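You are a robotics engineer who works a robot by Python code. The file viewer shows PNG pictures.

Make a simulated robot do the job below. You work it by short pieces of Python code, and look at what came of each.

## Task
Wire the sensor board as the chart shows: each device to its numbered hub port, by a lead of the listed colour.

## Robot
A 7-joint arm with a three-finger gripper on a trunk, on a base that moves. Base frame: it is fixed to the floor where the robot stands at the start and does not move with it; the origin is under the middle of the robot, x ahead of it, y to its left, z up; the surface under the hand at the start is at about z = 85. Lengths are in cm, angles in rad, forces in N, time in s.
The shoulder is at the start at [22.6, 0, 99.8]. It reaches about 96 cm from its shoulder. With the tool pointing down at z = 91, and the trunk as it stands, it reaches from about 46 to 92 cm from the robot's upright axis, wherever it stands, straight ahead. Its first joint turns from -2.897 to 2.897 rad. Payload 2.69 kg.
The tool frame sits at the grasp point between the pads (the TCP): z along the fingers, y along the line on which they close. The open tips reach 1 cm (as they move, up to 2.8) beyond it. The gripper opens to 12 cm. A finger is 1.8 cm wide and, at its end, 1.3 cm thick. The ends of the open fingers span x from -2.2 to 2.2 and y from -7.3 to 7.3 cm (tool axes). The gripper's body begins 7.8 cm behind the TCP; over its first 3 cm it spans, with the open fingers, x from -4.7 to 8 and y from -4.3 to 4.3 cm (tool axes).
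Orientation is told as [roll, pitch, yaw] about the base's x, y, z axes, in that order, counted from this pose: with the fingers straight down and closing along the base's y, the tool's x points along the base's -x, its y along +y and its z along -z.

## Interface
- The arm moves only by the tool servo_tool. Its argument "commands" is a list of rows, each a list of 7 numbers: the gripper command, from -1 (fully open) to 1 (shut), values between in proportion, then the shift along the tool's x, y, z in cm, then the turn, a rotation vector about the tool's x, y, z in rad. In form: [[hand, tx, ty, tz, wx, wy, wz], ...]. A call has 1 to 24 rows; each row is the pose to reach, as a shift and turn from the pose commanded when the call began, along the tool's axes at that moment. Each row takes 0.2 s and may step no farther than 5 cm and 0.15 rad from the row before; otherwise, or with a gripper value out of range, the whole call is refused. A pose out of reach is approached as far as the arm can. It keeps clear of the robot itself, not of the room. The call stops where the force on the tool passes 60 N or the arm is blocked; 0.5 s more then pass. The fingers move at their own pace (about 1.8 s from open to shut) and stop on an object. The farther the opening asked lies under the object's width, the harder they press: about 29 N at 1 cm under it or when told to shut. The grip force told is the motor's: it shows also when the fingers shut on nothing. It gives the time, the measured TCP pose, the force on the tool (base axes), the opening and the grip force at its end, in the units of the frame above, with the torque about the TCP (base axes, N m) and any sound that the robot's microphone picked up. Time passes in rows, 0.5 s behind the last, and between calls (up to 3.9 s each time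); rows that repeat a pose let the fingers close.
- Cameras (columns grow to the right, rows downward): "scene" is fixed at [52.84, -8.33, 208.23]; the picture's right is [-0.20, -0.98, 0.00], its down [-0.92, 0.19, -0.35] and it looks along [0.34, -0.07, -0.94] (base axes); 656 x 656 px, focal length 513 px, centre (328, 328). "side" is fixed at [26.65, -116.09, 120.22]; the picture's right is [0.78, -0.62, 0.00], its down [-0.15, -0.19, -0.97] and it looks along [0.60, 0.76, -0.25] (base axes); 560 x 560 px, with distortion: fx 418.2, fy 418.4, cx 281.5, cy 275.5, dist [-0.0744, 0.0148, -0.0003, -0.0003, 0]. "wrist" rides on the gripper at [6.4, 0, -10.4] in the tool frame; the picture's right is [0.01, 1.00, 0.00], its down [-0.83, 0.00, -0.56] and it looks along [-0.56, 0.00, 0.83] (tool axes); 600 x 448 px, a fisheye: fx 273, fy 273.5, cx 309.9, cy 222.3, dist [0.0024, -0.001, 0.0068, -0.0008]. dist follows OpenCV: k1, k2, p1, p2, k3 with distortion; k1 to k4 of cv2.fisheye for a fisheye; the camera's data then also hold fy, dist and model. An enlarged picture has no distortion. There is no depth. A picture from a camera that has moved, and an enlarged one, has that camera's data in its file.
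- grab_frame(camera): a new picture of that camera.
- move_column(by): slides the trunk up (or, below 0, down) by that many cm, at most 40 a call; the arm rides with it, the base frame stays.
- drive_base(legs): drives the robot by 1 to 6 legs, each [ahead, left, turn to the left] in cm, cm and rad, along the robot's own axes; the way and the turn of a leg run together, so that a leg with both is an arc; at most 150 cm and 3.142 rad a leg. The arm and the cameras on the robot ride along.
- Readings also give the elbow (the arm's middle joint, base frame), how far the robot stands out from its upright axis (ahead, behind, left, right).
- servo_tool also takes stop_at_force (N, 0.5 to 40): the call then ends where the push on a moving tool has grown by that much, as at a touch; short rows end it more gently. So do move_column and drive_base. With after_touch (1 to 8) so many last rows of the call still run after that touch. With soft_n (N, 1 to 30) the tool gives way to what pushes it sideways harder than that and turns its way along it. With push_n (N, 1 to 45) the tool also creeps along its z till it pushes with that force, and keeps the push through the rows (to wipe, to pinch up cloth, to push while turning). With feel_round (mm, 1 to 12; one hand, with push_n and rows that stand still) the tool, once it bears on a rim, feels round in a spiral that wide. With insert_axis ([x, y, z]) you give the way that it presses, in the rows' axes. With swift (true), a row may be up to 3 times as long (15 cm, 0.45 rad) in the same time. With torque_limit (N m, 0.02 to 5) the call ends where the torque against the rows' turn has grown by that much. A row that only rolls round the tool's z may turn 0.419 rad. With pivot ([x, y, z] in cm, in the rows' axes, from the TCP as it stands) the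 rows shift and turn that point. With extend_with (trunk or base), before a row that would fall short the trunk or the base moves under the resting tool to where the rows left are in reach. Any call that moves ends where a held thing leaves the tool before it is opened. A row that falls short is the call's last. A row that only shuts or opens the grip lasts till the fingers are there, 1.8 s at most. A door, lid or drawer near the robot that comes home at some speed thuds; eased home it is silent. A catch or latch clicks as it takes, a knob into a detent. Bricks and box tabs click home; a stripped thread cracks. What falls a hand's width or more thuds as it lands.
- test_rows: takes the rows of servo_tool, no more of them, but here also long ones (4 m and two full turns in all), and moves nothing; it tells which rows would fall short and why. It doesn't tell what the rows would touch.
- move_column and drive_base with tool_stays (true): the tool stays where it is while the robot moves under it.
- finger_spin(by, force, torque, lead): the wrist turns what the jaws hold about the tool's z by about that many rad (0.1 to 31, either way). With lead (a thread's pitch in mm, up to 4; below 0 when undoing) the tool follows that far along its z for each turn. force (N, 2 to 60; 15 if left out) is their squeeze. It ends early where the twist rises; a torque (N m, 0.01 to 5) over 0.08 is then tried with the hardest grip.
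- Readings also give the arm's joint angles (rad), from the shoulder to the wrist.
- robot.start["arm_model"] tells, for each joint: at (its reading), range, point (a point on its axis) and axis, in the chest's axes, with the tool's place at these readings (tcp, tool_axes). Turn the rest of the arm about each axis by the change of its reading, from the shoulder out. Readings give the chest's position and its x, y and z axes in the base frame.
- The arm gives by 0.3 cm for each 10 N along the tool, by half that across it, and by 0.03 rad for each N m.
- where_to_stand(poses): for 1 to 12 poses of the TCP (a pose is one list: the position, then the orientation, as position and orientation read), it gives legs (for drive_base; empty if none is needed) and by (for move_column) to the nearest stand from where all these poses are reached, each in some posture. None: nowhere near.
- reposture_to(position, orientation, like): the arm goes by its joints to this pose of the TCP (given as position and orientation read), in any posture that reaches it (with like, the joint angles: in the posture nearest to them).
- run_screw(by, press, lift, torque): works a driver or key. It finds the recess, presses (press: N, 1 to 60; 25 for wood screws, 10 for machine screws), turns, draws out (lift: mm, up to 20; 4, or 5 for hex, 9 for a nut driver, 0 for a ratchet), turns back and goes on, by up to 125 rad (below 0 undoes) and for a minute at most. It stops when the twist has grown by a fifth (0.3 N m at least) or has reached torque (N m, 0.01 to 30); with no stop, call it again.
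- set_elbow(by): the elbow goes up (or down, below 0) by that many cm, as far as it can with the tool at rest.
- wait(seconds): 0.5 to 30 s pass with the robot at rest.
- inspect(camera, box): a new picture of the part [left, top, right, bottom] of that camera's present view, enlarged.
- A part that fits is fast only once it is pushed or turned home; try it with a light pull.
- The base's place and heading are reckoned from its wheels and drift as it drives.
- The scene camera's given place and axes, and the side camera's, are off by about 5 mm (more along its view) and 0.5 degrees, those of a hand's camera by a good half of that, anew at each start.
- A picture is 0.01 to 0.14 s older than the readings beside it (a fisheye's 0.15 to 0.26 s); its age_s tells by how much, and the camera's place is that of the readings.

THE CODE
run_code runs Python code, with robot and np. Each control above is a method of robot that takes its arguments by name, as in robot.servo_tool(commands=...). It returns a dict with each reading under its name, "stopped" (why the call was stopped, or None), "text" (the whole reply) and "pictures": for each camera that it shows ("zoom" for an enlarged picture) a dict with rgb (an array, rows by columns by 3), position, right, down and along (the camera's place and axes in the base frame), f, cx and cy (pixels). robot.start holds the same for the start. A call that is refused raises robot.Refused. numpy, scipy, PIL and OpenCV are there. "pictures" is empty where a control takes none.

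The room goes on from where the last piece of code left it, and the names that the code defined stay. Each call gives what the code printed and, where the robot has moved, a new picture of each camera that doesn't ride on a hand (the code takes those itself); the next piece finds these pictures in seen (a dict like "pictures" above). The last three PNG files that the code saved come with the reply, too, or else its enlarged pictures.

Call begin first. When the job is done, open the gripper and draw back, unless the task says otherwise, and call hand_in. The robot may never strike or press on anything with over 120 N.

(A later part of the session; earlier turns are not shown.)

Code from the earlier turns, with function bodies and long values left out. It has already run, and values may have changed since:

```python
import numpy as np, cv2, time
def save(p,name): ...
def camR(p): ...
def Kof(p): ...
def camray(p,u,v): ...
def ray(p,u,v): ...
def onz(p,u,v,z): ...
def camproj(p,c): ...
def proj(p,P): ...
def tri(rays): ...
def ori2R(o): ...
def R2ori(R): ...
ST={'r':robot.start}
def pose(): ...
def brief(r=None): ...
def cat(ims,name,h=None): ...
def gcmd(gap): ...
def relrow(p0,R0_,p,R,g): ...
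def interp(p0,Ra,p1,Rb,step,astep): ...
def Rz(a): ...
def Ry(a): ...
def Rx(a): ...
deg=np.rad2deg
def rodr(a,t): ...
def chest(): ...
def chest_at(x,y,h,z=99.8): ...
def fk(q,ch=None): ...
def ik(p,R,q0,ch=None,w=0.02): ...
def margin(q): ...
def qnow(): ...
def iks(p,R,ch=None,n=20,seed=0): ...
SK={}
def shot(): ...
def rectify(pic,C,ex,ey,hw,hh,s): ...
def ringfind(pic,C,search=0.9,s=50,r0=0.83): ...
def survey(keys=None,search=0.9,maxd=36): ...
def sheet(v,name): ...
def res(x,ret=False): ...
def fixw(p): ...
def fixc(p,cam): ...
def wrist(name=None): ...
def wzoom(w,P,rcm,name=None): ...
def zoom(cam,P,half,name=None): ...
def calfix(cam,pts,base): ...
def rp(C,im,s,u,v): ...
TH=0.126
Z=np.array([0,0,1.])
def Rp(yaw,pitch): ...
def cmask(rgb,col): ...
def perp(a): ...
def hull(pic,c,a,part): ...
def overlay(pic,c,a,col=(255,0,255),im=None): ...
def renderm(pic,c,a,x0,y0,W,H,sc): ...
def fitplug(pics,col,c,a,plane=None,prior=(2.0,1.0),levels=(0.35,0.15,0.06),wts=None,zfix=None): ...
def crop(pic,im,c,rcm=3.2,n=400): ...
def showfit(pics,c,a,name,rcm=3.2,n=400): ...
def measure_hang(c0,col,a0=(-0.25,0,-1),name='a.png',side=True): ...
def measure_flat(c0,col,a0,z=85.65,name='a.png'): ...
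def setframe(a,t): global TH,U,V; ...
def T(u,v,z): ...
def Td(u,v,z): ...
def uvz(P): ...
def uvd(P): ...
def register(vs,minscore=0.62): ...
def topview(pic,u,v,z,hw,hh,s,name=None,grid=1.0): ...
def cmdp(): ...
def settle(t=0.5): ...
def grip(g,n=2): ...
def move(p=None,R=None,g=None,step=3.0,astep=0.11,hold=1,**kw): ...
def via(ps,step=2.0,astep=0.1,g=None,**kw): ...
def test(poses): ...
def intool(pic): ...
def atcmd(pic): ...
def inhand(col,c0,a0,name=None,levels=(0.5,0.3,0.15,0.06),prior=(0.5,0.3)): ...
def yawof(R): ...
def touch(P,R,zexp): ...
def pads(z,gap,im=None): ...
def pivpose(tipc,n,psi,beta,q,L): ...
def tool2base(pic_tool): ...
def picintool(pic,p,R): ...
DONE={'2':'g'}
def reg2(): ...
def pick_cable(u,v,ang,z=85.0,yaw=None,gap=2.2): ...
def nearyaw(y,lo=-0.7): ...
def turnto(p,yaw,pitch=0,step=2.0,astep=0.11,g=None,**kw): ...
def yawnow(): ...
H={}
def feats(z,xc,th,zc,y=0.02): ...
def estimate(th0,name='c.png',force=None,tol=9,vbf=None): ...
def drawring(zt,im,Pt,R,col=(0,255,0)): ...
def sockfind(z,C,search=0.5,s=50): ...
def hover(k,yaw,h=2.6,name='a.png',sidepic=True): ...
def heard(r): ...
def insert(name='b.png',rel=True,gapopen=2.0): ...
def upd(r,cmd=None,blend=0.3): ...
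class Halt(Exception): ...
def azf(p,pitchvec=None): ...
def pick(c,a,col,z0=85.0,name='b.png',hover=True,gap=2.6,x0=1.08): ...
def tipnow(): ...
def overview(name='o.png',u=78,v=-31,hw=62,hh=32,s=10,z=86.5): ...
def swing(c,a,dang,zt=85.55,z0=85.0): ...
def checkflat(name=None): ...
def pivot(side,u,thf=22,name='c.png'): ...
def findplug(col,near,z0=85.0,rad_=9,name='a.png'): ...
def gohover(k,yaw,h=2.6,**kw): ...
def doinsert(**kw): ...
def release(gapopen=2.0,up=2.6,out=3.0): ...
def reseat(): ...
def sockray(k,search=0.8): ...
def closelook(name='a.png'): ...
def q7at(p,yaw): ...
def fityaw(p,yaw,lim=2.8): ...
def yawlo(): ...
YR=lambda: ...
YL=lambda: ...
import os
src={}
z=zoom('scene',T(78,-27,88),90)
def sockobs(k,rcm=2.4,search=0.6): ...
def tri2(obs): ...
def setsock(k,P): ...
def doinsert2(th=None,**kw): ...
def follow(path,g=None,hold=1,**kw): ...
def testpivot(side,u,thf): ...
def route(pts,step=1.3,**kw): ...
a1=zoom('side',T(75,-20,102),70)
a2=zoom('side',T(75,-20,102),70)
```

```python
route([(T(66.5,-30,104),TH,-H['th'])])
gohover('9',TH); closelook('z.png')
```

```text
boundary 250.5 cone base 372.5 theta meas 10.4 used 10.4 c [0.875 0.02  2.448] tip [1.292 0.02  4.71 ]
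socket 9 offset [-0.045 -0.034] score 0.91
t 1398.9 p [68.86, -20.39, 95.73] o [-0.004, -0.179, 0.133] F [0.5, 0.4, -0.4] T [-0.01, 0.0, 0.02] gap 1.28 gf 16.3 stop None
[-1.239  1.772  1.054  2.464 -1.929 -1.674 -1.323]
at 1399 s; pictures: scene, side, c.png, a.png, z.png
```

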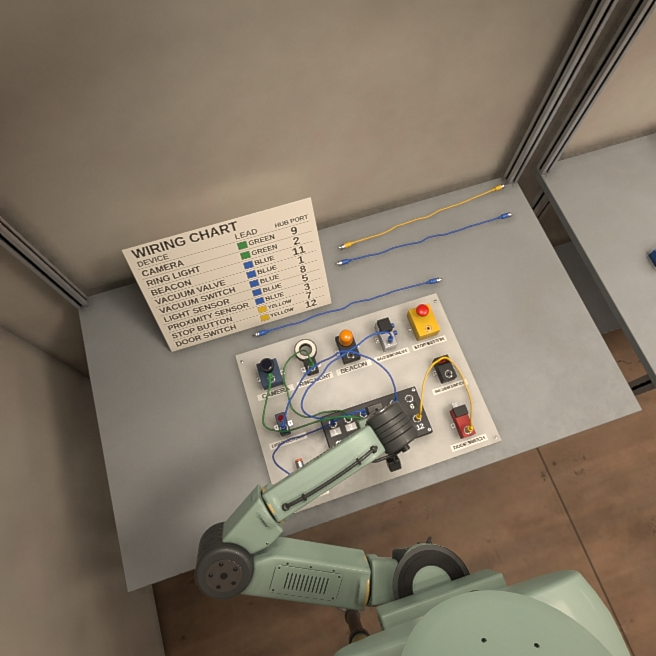

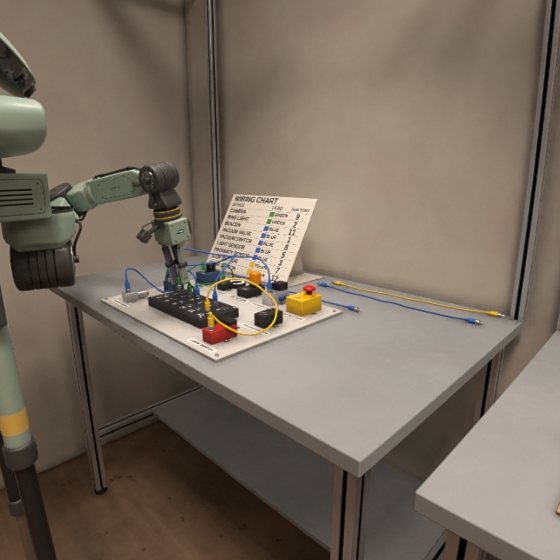

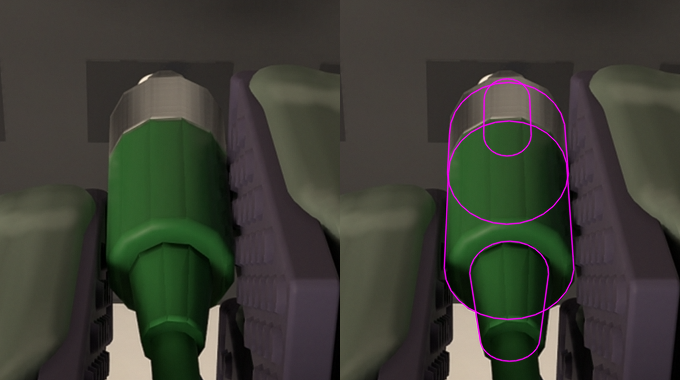

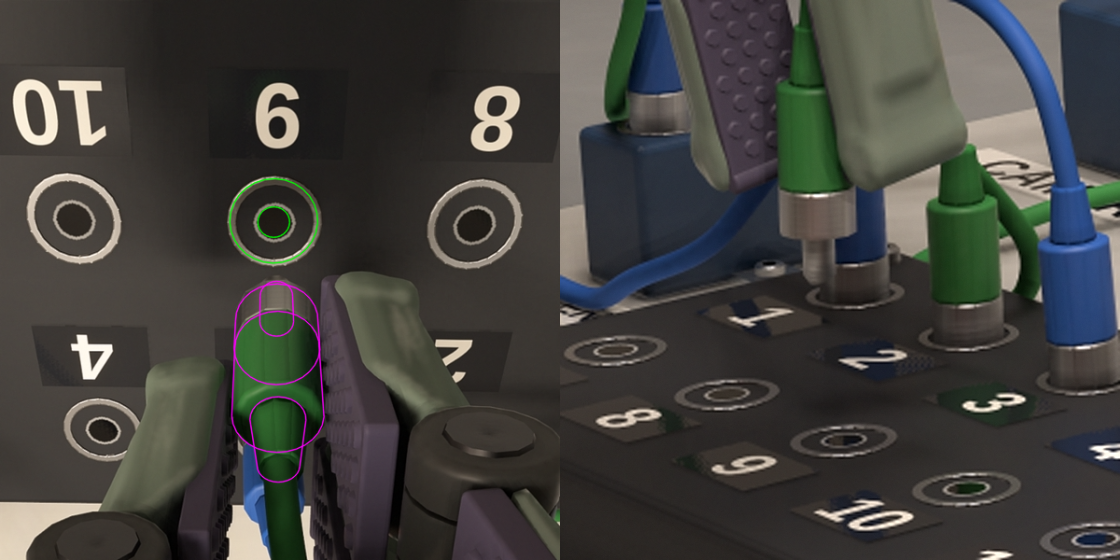

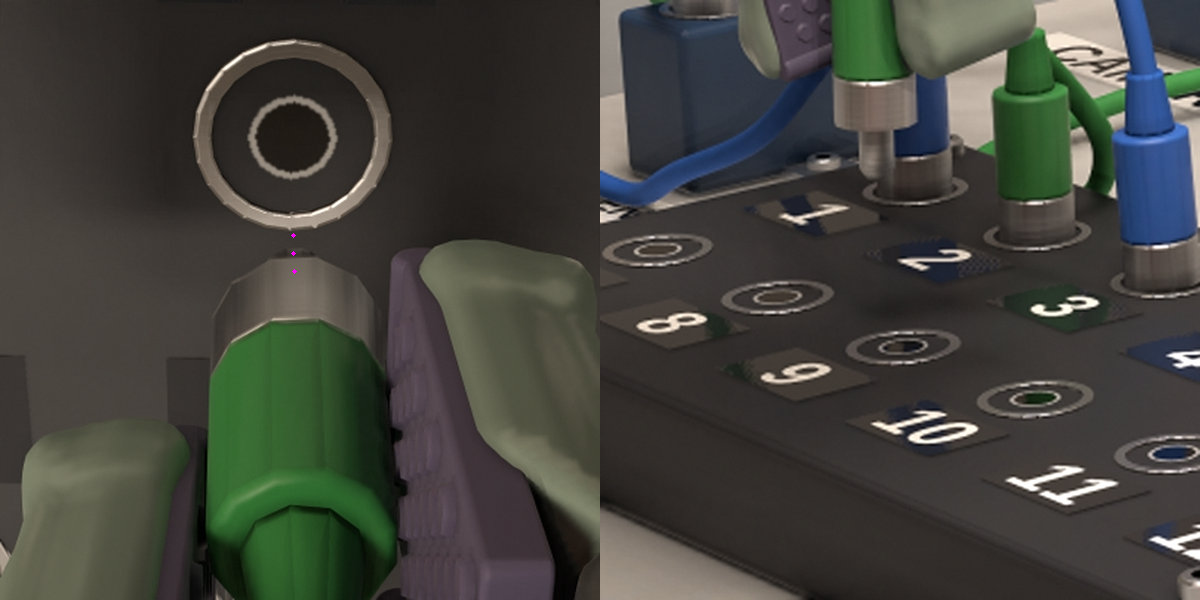

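```python
grip(1,2); estimate(deg(H['th']),tol=5,name=None); H['Ri']=Rp(yawnow(),-H['th'])
tip=H['tip']+[0.06,-0.02,0]
r=move(H['tgt']+Z*0.4-H['Ri']@tip,H['Ri'],step=0.5,stop_at_force=6,hold=2); settle()
print(uvd(pose()[0]+pose()[1]@tip-H['tgt']))
closelook('z.png')
```

```text
boundary 250.5 cone base 372.5 theta meas 10.4 used 10.4 c [0.875 0.02  2.448] tip [1.292 0.02  4.71 ]
[ 0.144 -0.004  0.534]
at 1402 s; pictures: scene, side, z.png
```

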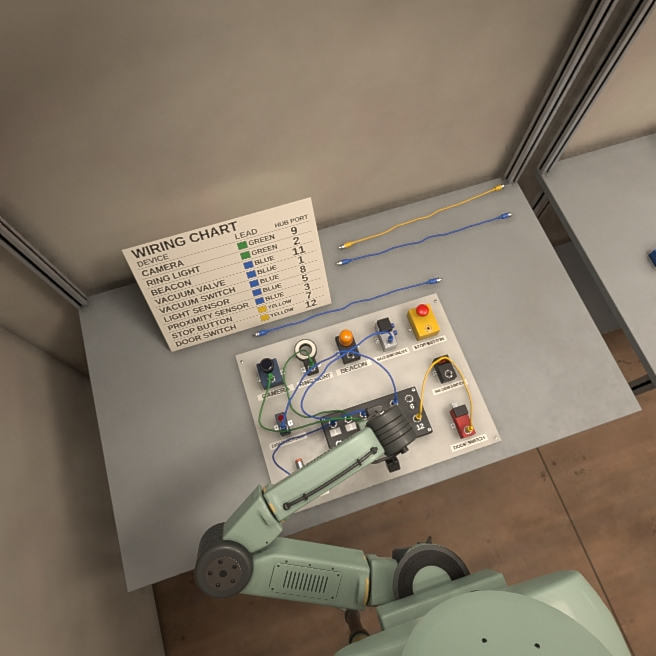

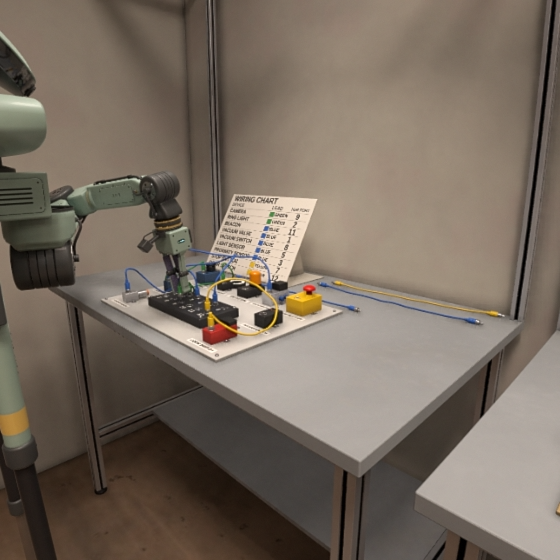

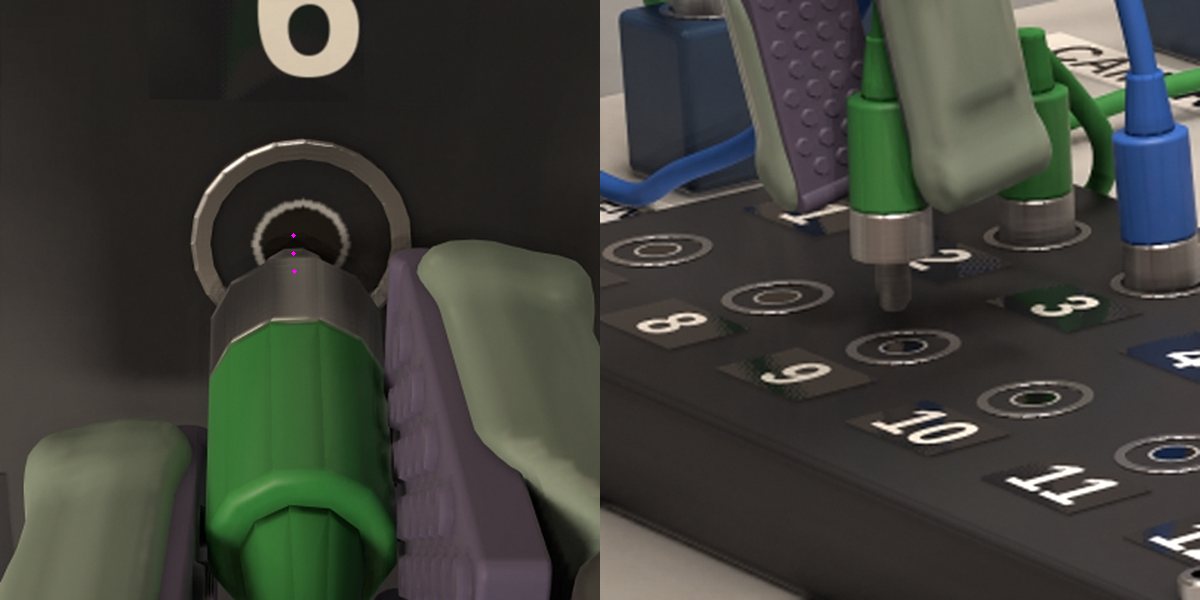

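```python
H['tgt']=H['tgt']+Td(0.15,0.05,0); H['up']=3.0; H['out']=1.0
ok=doinsert2(rel=False); print(qnow())
```

```text
boundary 249.5 cone base 372.5 theta meas 10.9 used 10.9 c [0.885 0.02  2.448] tip [1.319 0.02  4.707]
  d 0.35 tip 0.32 F [ 0.  -0.  -0.3] []
  d -0.45 tip -0.37 F [-0.5  1.1  2.2] []
  d -1.0 tip -0.74 F [0.1 0.5 8.8] []
  d -1.55 tip -1.13 F [-0.8  0.4 10. ] ['heard: snap']
  d -1.89 tip -1.13 F [-0.3  0.1 18.7] []
  d -1.06 tip -1.13 F [ 0.3  0.1 -2.5] []
snap pull -2.5 depth -1.13 lateral fix [0. 0.]
  d -1.29 tip -1.13 F [-0.4  0.1  1.8] []
OK {'2': 'g', 'ring': 'g', '1': 'b', 'valve': 'b', '3': 'b', 'prox': 'b', '12': 'y', 'door': 'y', '5': 'b', 'light': 'b', 'cam': 'g'}
[-1.248  1.73   1.168  2.525 -1.805 -1.621 -1.344]
at 1412 s; pictures: scene, side, b.png
```

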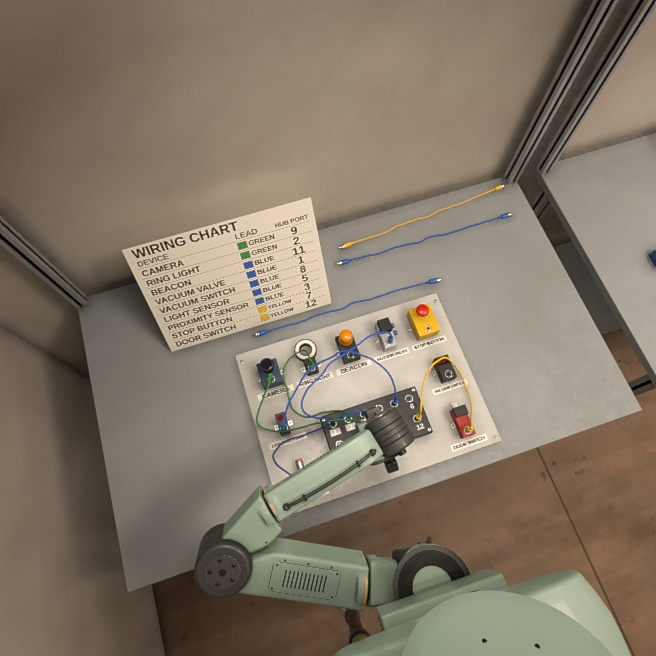

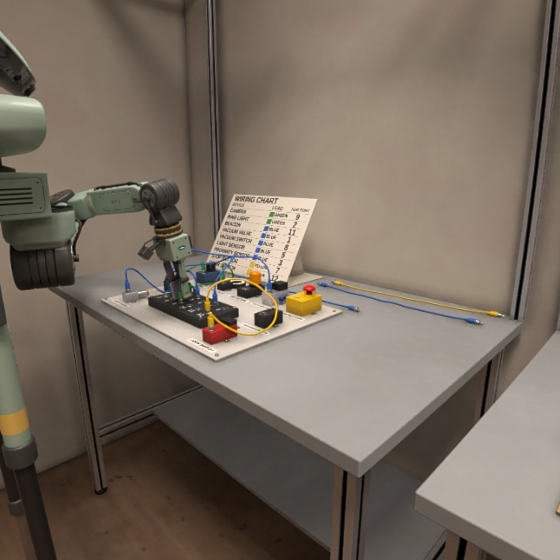

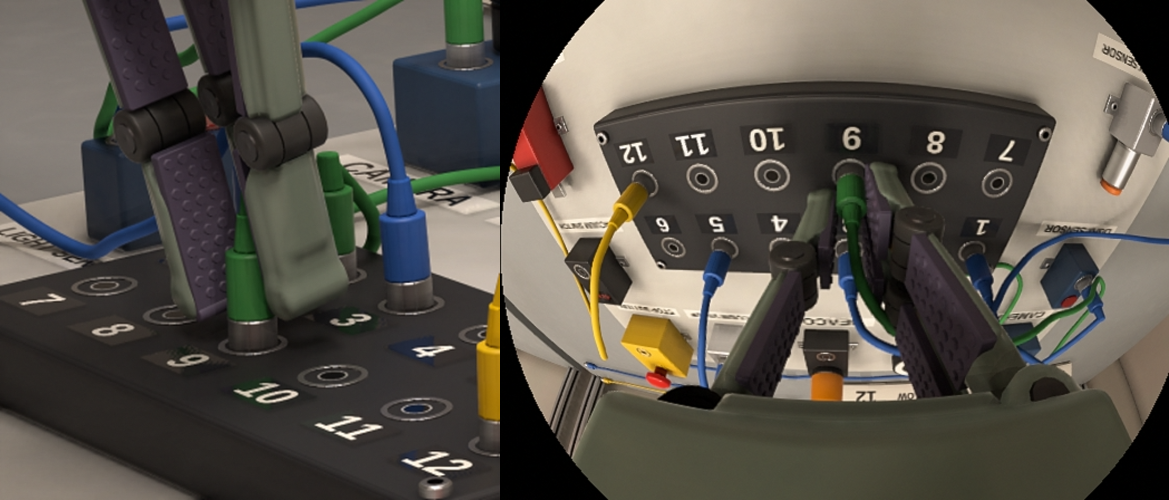

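```python
H['up']=3.5; H['out']=1.5
release()
route([(T(66,-40,108),TH,0),(T(80,-66,106),TH-0.6,0)],step=2.5); settle()
z=zoom('scene',T(75,-28,88),100)
cat([topview(z,75,-29,88.5,30,19,19),zoom('side',T(73,-24,93),55)],'a.png',720); print(DONE)
```

```text
STOPPED stopped in row 8: the force on the tool changed by as much as was asked; the commanded pose now lies on the row's line, as far along as the tool got
Traceback (most recent call last):
  File "code142", line 2, in <module>
    release()
    ~~~~~~~^^
Halt: snag
at 1415 s; pictures: scene, side
```

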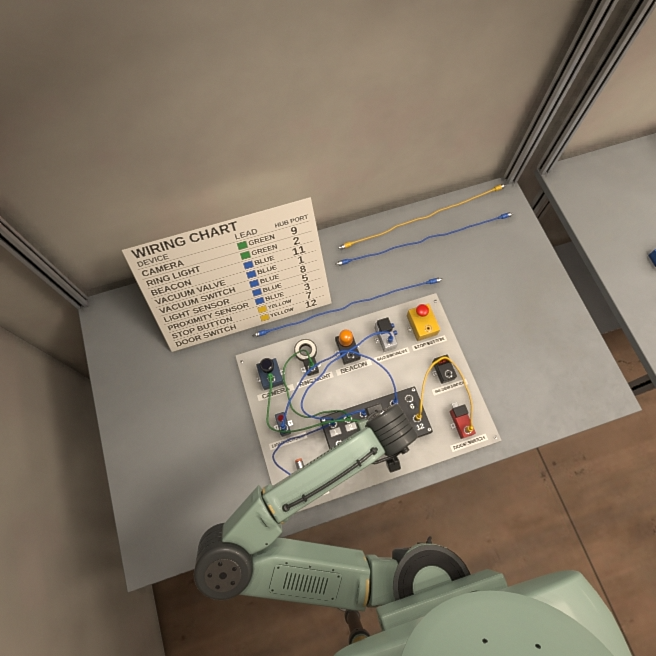

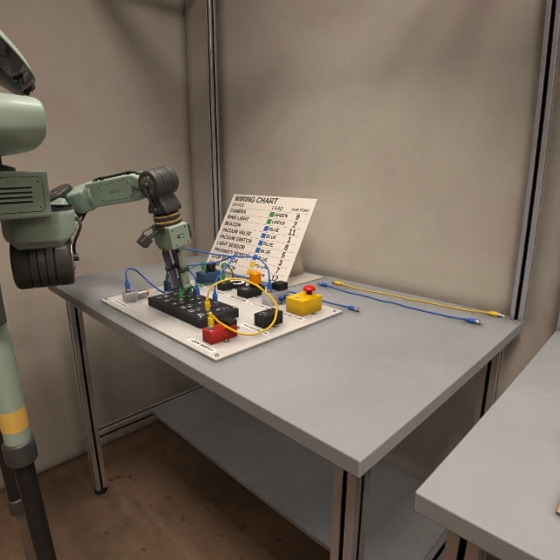

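```python
print(ST['r']['text']); r=settle(1.0); print(r['mean force'] if 'mean force' in r else r['force'], r.get('torque'))
cat([zoom('side',SK['9']+Z*5,30),wrist(),robot.inspect(camera='wrist',box=[220,130,440,350])['pictures']['zoom']],'a.png',600)
```

```text
t: 1414.7
position: [69.1, -20.41, 94.73]
orientation: [-0.003, -0.19, 0.133]
force: [0.3, 0.7, -0.5]
torque: [0.01, -0.01, -0.01]
finger_gap: 1.95
gripper_force: 0.0
joint angles: [-1.246, 1.758, 1.091, 2.491, -1.883, -1.649, -1.332]
elbow: [49.49, 11.07, 111.78]
joints allow a turn about the tool's z of: [4.363, -1.745]
trunk travel left (down, up): [-61.0, 0.3]
robot x, y, heading: [16.32, -24.71, 0.101]
stands out: [55.9, 30.6, 38.3, 30.6]
chest position: [28.84, -23.19, 103.28]
chest axes: [[0.9944, 0.1058, 0.0], [-0.1058, 0.9944, 0.0001], [0.0, -0.0001, 1.0]]
stops so far: 1, the hardest at 66 N
stopped in row 8: the force on the tool changed by as much as was asked; the commanded pose now lies on the row's line, as far along as the tool got
[-0.23, 0.13, -0.11] [-0.01, -0.02, 0.01]
at 1416 s; pictures: scene, side
```

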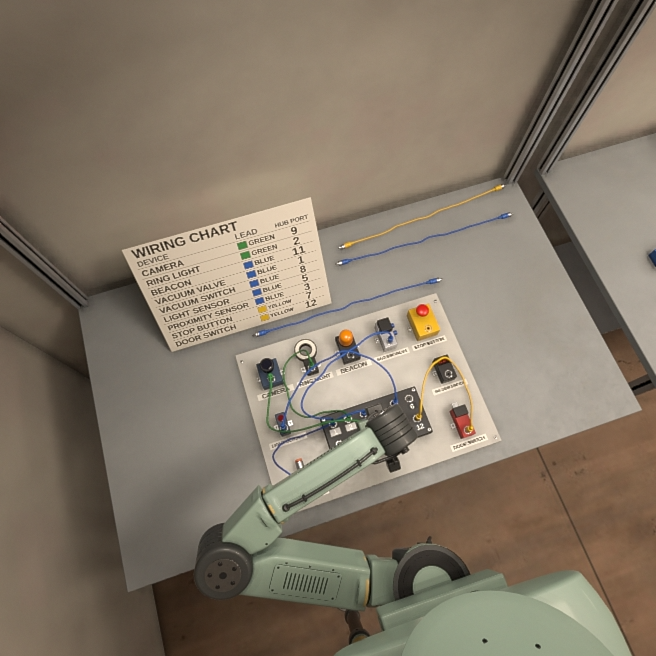

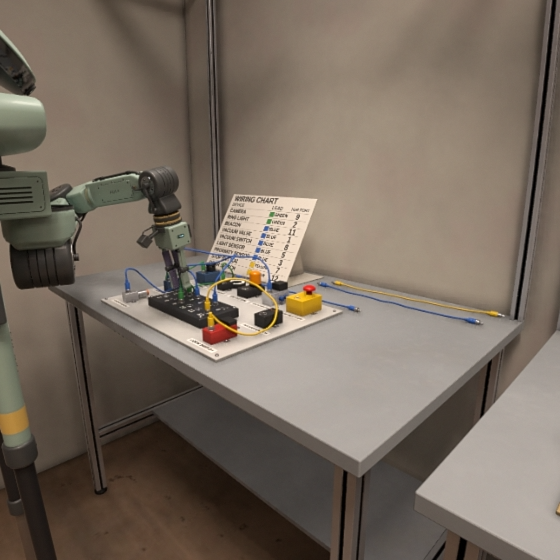

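View a.png

```text
The path a.png is not an absolute path, it should start with `/`. Maybe you meant /a.png?
```

```python
print(os.getcwd())
cat([zoom('side',SK['9']+Z*5,30),wrist(),robot.inspect(camera='wrist',box=[220,130,440,350])['pictures']['zoom']],'b.png',600)
```

```text
/workdir/runs/start0
at 1416 s; pictures: none, as the robot has not moved
```

View /workdir/runs/start0/b.png

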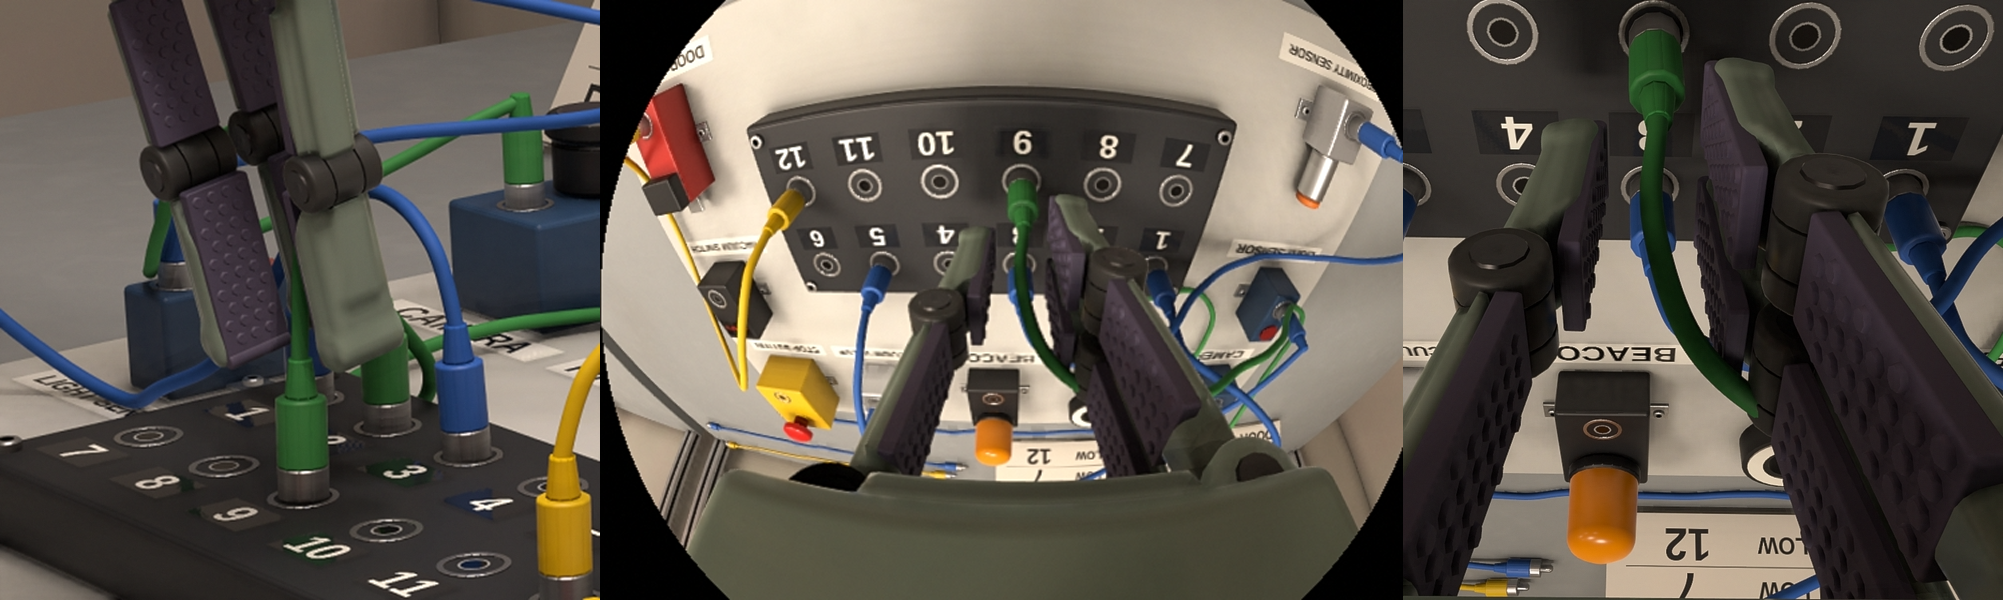

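```python
import time
for fn in ('a.png','b.png'): print(fn,os.path.getmtime(fn)-time.time(),os.path.getsize(fn))
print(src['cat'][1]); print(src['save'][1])
import shutil; print(shutil.disk_usage('.'))
```

```text
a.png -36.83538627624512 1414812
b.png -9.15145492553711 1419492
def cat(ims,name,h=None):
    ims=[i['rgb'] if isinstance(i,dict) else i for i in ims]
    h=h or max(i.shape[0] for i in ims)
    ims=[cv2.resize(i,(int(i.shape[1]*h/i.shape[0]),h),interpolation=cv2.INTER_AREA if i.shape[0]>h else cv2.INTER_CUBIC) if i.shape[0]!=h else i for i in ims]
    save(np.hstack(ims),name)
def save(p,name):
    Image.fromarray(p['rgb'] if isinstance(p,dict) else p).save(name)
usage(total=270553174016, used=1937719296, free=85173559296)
at 1416 s; pictures: none, as the robot has not moved
```

```python
y=yawnow(); p=cmdp()[0]
route([(p+Td(-3.0,0,0.6),y,-0.02)],step=0.4,stop_at_force=7,hold=2); brief()
a1=wrist()
route([(p+Td(-3.5,0,5),y,0.0),(p+Td(-2.5,0,11),y,0.0)],step=0.7,stop_at_force=7,hold=2); brief()
H.pop('up',None); H.pop('out',None)
cat([a1,wrist(),zoom('side',SK['9']+Z*6,40)],'a.png',500); print(DONE)
```

```text
t 1417.9 p [66.19, -20.79, 95.28] o [0.0, -0.024, 0.134] F [-0.6, -1.6, -1.4] T [-0.01, 0.06, -0.01] gap 1.95 gf 0.1 stop None
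STOPPED stopped in row 3: the force on the tool changed by as much as was asked; the commanded pose now lies on the row's line, as far along as the tool got
Traceback (most recent call last):
  File "code146", line 4, in <module>
    route([(p+Td(-3.5,0,5),y,0.0),(p+Td(-2.5,0,11),y,0.0)],step=0.7,stop_at_force=7,hold=2); brief()
    ~~~~~^^^^^^^^^^^^^^^^^^^^^^^^^^^^^^^^^^^^^^^^^^^^^^^^^^^^^^^^^^^^^^^^^^^^^^^^^^^^^^^^^^
  File "code138", line 6, in route
    if r['stopped']: raise Halt('touch')
                     ^^^^^^^^^^^^^^^^^^^
Halt: touch
at 1419 s; pictures: scene, side
```

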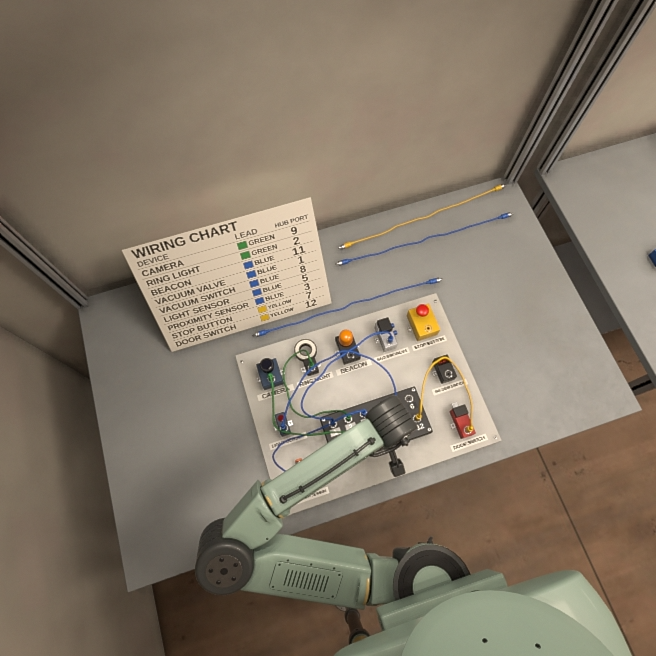

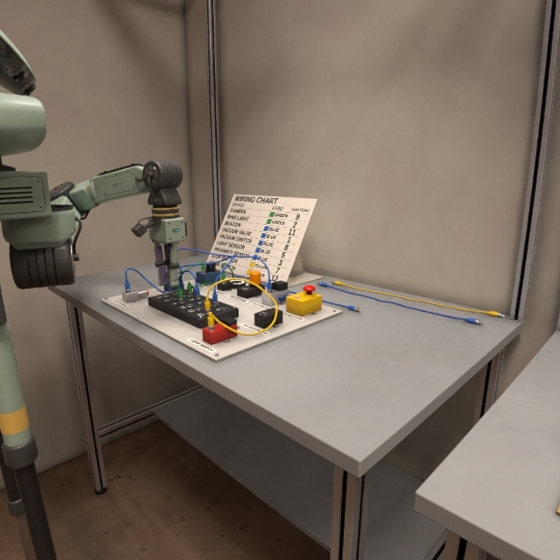

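```python
print(ST['r']['force'],ST['r']['torque']); r=settle(1.0); print(r.get('mean force',r['force']), r.get('torque'), uvz(pose()[0]))
cat([zoom('side',SK['9']+Z*5,24),wrist()],'a.png',700)
cat([a1,robot.inspect(camera='wrist',box=[250,120,450,320])['pictures']['zoom']],'b.png',700)
```

```text
[0.5, -0.3, -1.5] [-0.01, 0.08, -0.01]
[0.31, -0.13, -1.62] [-0.03, 0.05, 0.02] [ 63.041 -29.604  95.97 ]
at 1420 s; pictures: scene, side, a.png, b.png
```

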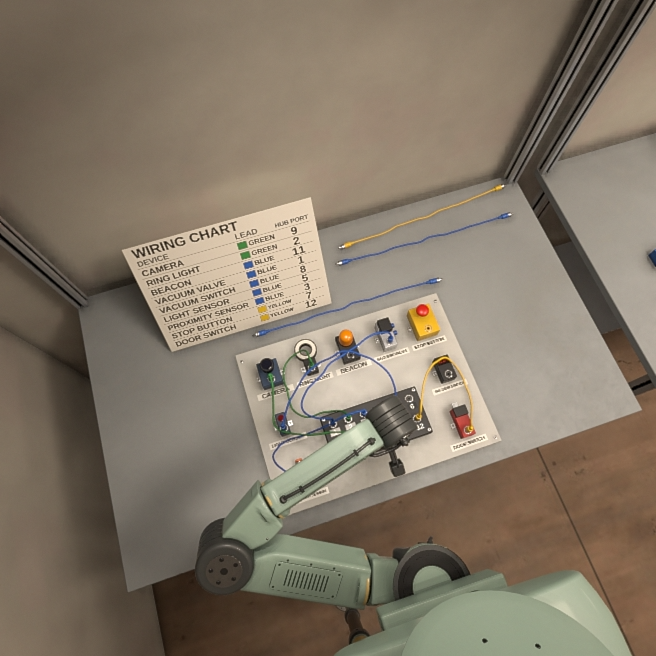

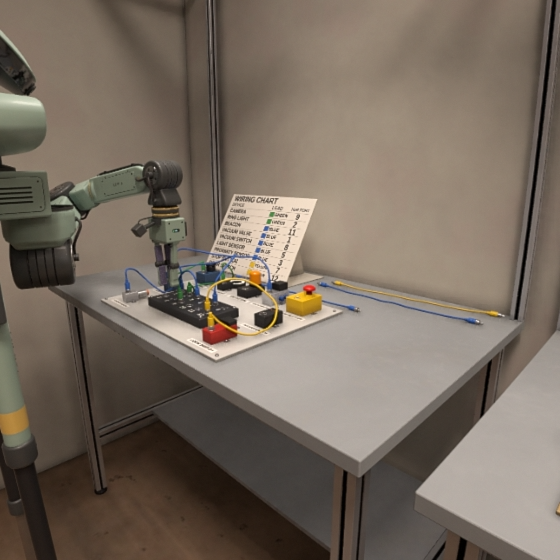

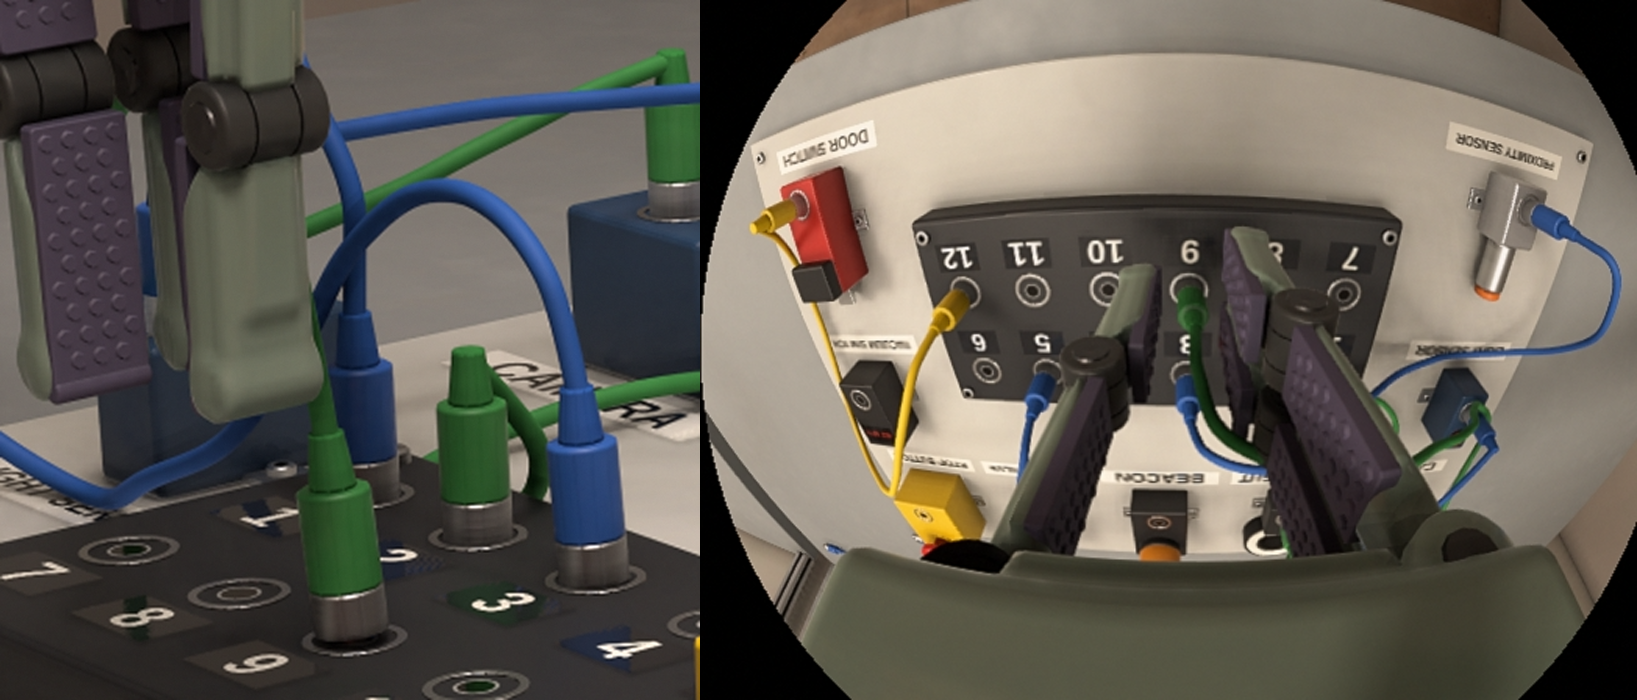

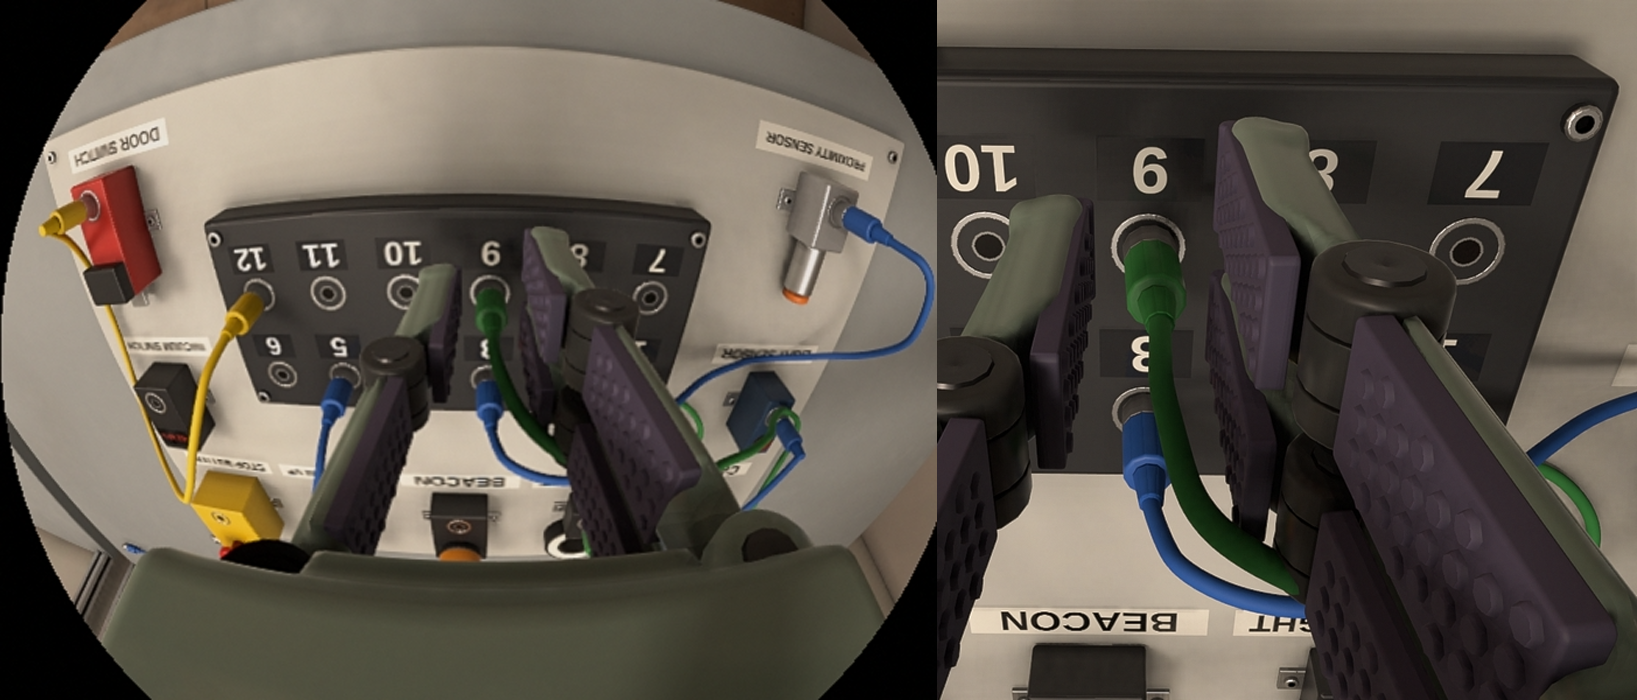

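```python
y=yawnow(); p=cmdp()[0]
r=move(p+Td(0,0,-0.9),step=0.3,stop_at_force=7,hold=2); brief()
kn=pose()[0]+pose()[1]@np.array([-1.3,2.0,-2.2])
b1=robot.inspect(camera='wrist',box=[310,240,400,330])['pictures']['zoom']
b2=zoom('side',kn,12)
cat([b1,b2,zoom('side',SK['9']+Z*1,10)],'a.png',600)
```

```text
t 1421.5 p [66.18, -20.88, 95.09] o [0.001, -0.014, 0.131] F [0.5, 0.5, 0.7] T [0.01, 0.01, -0.02] gap 1.95 gf 0.1 stop None
at 1422 s; pictures: scene, side, a.png
```

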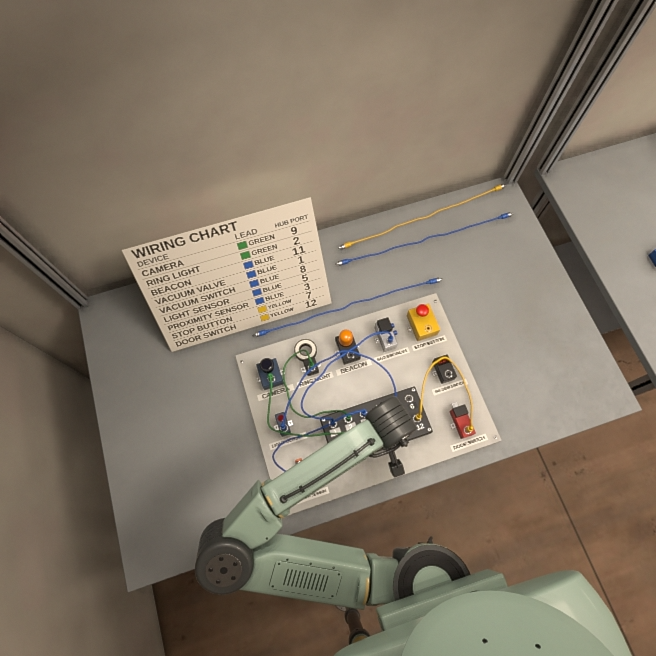

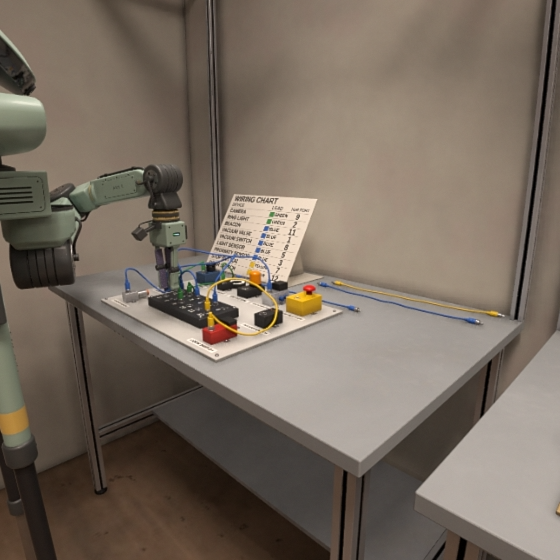

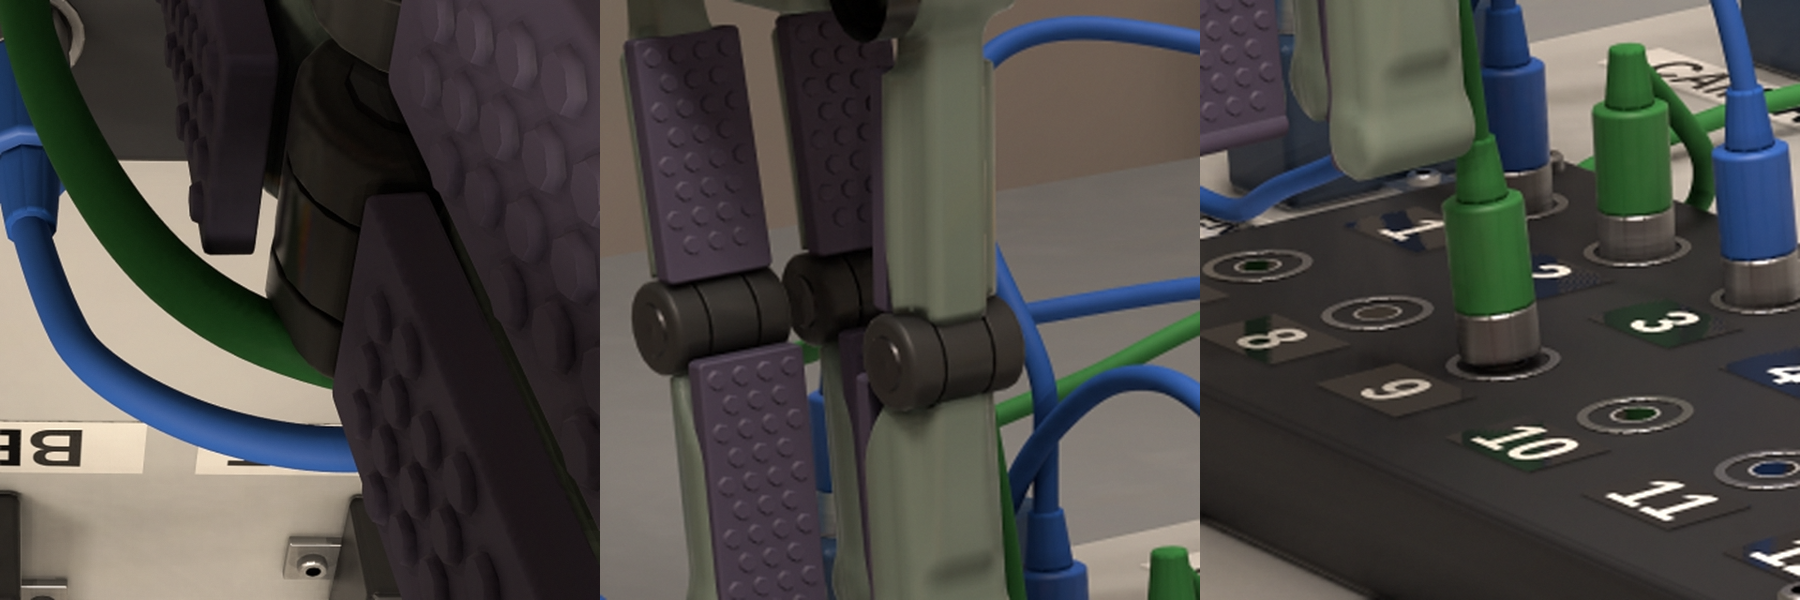

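```python
Ri=H['Ri']; tip=H['tip']+[0.06,-0.02,0]; tgt=H['tgt'].copy(); y=yawnow()
def gotip(d,**kw):
    r=follow(interp(*cmdp(),tgt+Z*d-Ri@tip,Ri,kw.pop('step',0.15),0.03),hold=2,**kw)
    F=np.array(r.get('mean force',r['force'])); dep=(pose()[0]+pose()[1]@tip)[2]-tgt[2]
    print('  d',round(d,2),'tip',round(dep,2),'F',uvd(F).round(1),heard(r),r['stopped']); return r,F,dep
r,F,dep=gotip(1.2,step=0.35,stop_at_force=5)
if not r['stopped']:
    r,F,dep=gotip(-0.9,step=0.3,stop_at_force=5)
settle()
cat([zoom('side',SK['9']+Z*3,14),robot.inspect(camera='wrist',box=[220,110,440,330])['pictures']['zoom']],'a.png',700)
```

```text
d 1.2 tip 1.22 F [-0.4 -0.5 -0. ] [] None
  d -0.9 tip -0.73 F [1.1 0.4 0.8] [] None
at 1427 s; pictures: scene, side, a.png
```

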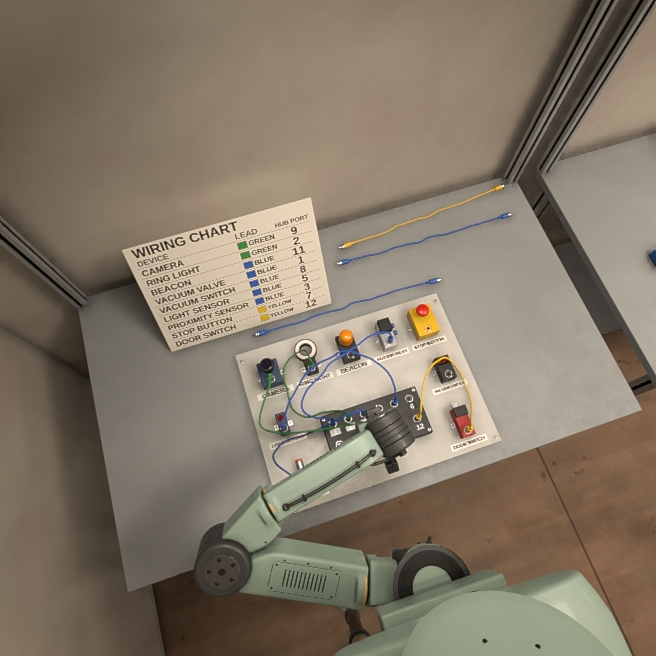

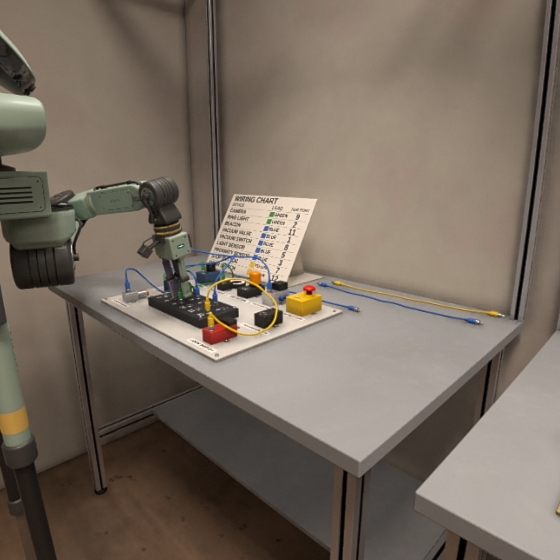

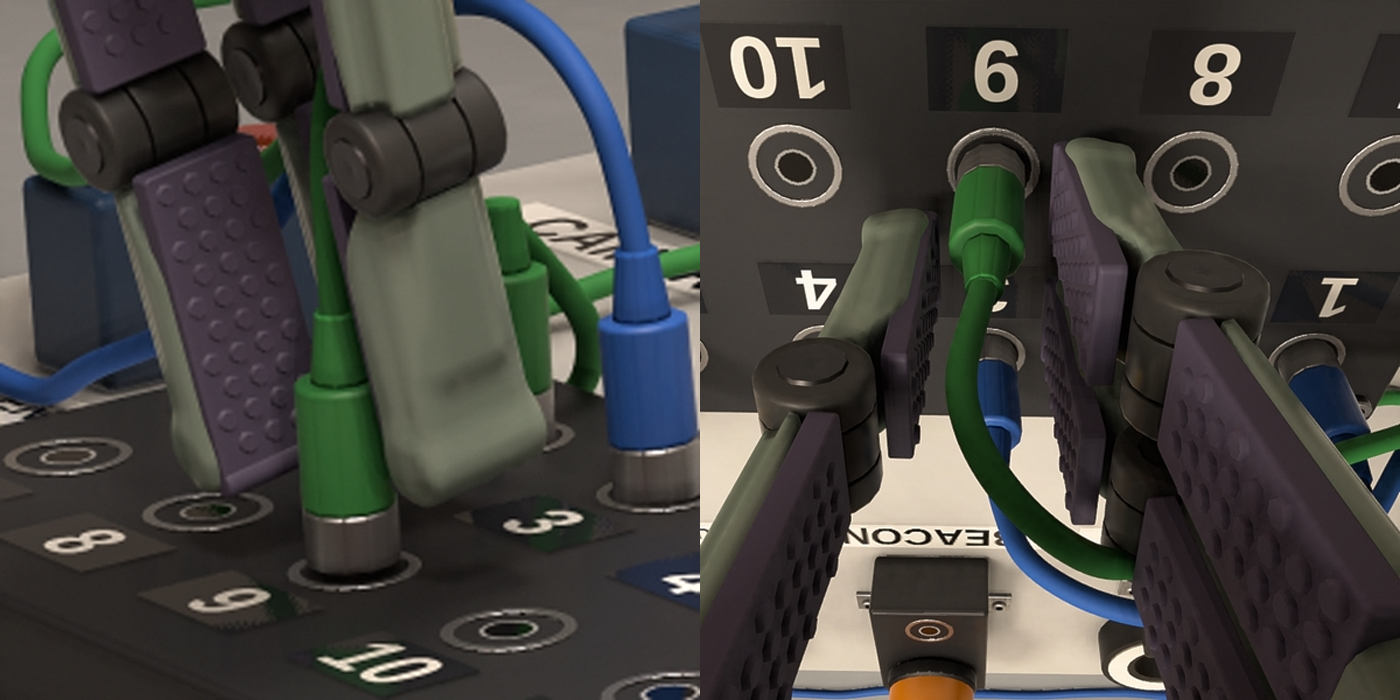

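```python
ST['noblend']=False
r,F,dep=gotip(-1.05,step=0.2)
r=grip(gcmd(0.9),3); print(r['finger_gap'],r['gripper_force'],r['mean force']); r=grip(1,2); print(r['finger_gap'],r['gripper_force'],r['mean force'])
ST['noblend']=True; snd=[]
try:
    d=-1.05
    for it in range(8):
        d-=0.17; r,F,dep=gotip(d,step=0.1); snd+=heard(r)
        if np.hypot(*F[:2])>2: tgt[:2]+=np.clip(F[:2]/45,-0.1,0.1)
        if F[2]>15: break
    d0=d+F[2]/25
    r,F,dep=gotip(d0+0.08)
    for it in range(3):
        if F[2]>-1.7: d0+=0.08; r,F,dep=gotip(d0+0.08)
    r,F,dep=gotip(d0-0.15)
finally: ST['noblend']=False
print(snd)
cat([zoom('side',SK['9']+Z*3,14),robot.inspect(camera='wrist',box=[220,110,440,330])['pictures']['zoom']],'a.png',700)
```

```text
d -1.05 tip -0.97 F [0.4 0.5 0.5] [] None
1.28 9.4 [0.27, 0.2, 1.09]
1.28 28.1 [1.74, -0.42, 1.33]
  d -1.22 tip -0.97 F [ 0.7 -0.3  5.7] [] None
  d -1.39 tip -1.08 F [0.6 0.2 7.6] [] None
  d -1.56 tip -1.2 F [ 0.5  0.8 10.5] [] None
  d -1.73 tip -1.2 F [ 2.8 -0.1 13.9] [] None
  d -1.9 tip -1.21 F [ 0.7  0.2 18.5] [] None
  d -1.08 tip -1.21 F [-0.4  0.2 -0.2] [] None
  d -1.0 tip -1.15 F [-1.   0.7 -2. ] [] None
  d -1.23 tip -1.18 F [-1.2  0.2  0.1] [] None
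[]
at 1438 s; pictures: scene, side, a.png
```

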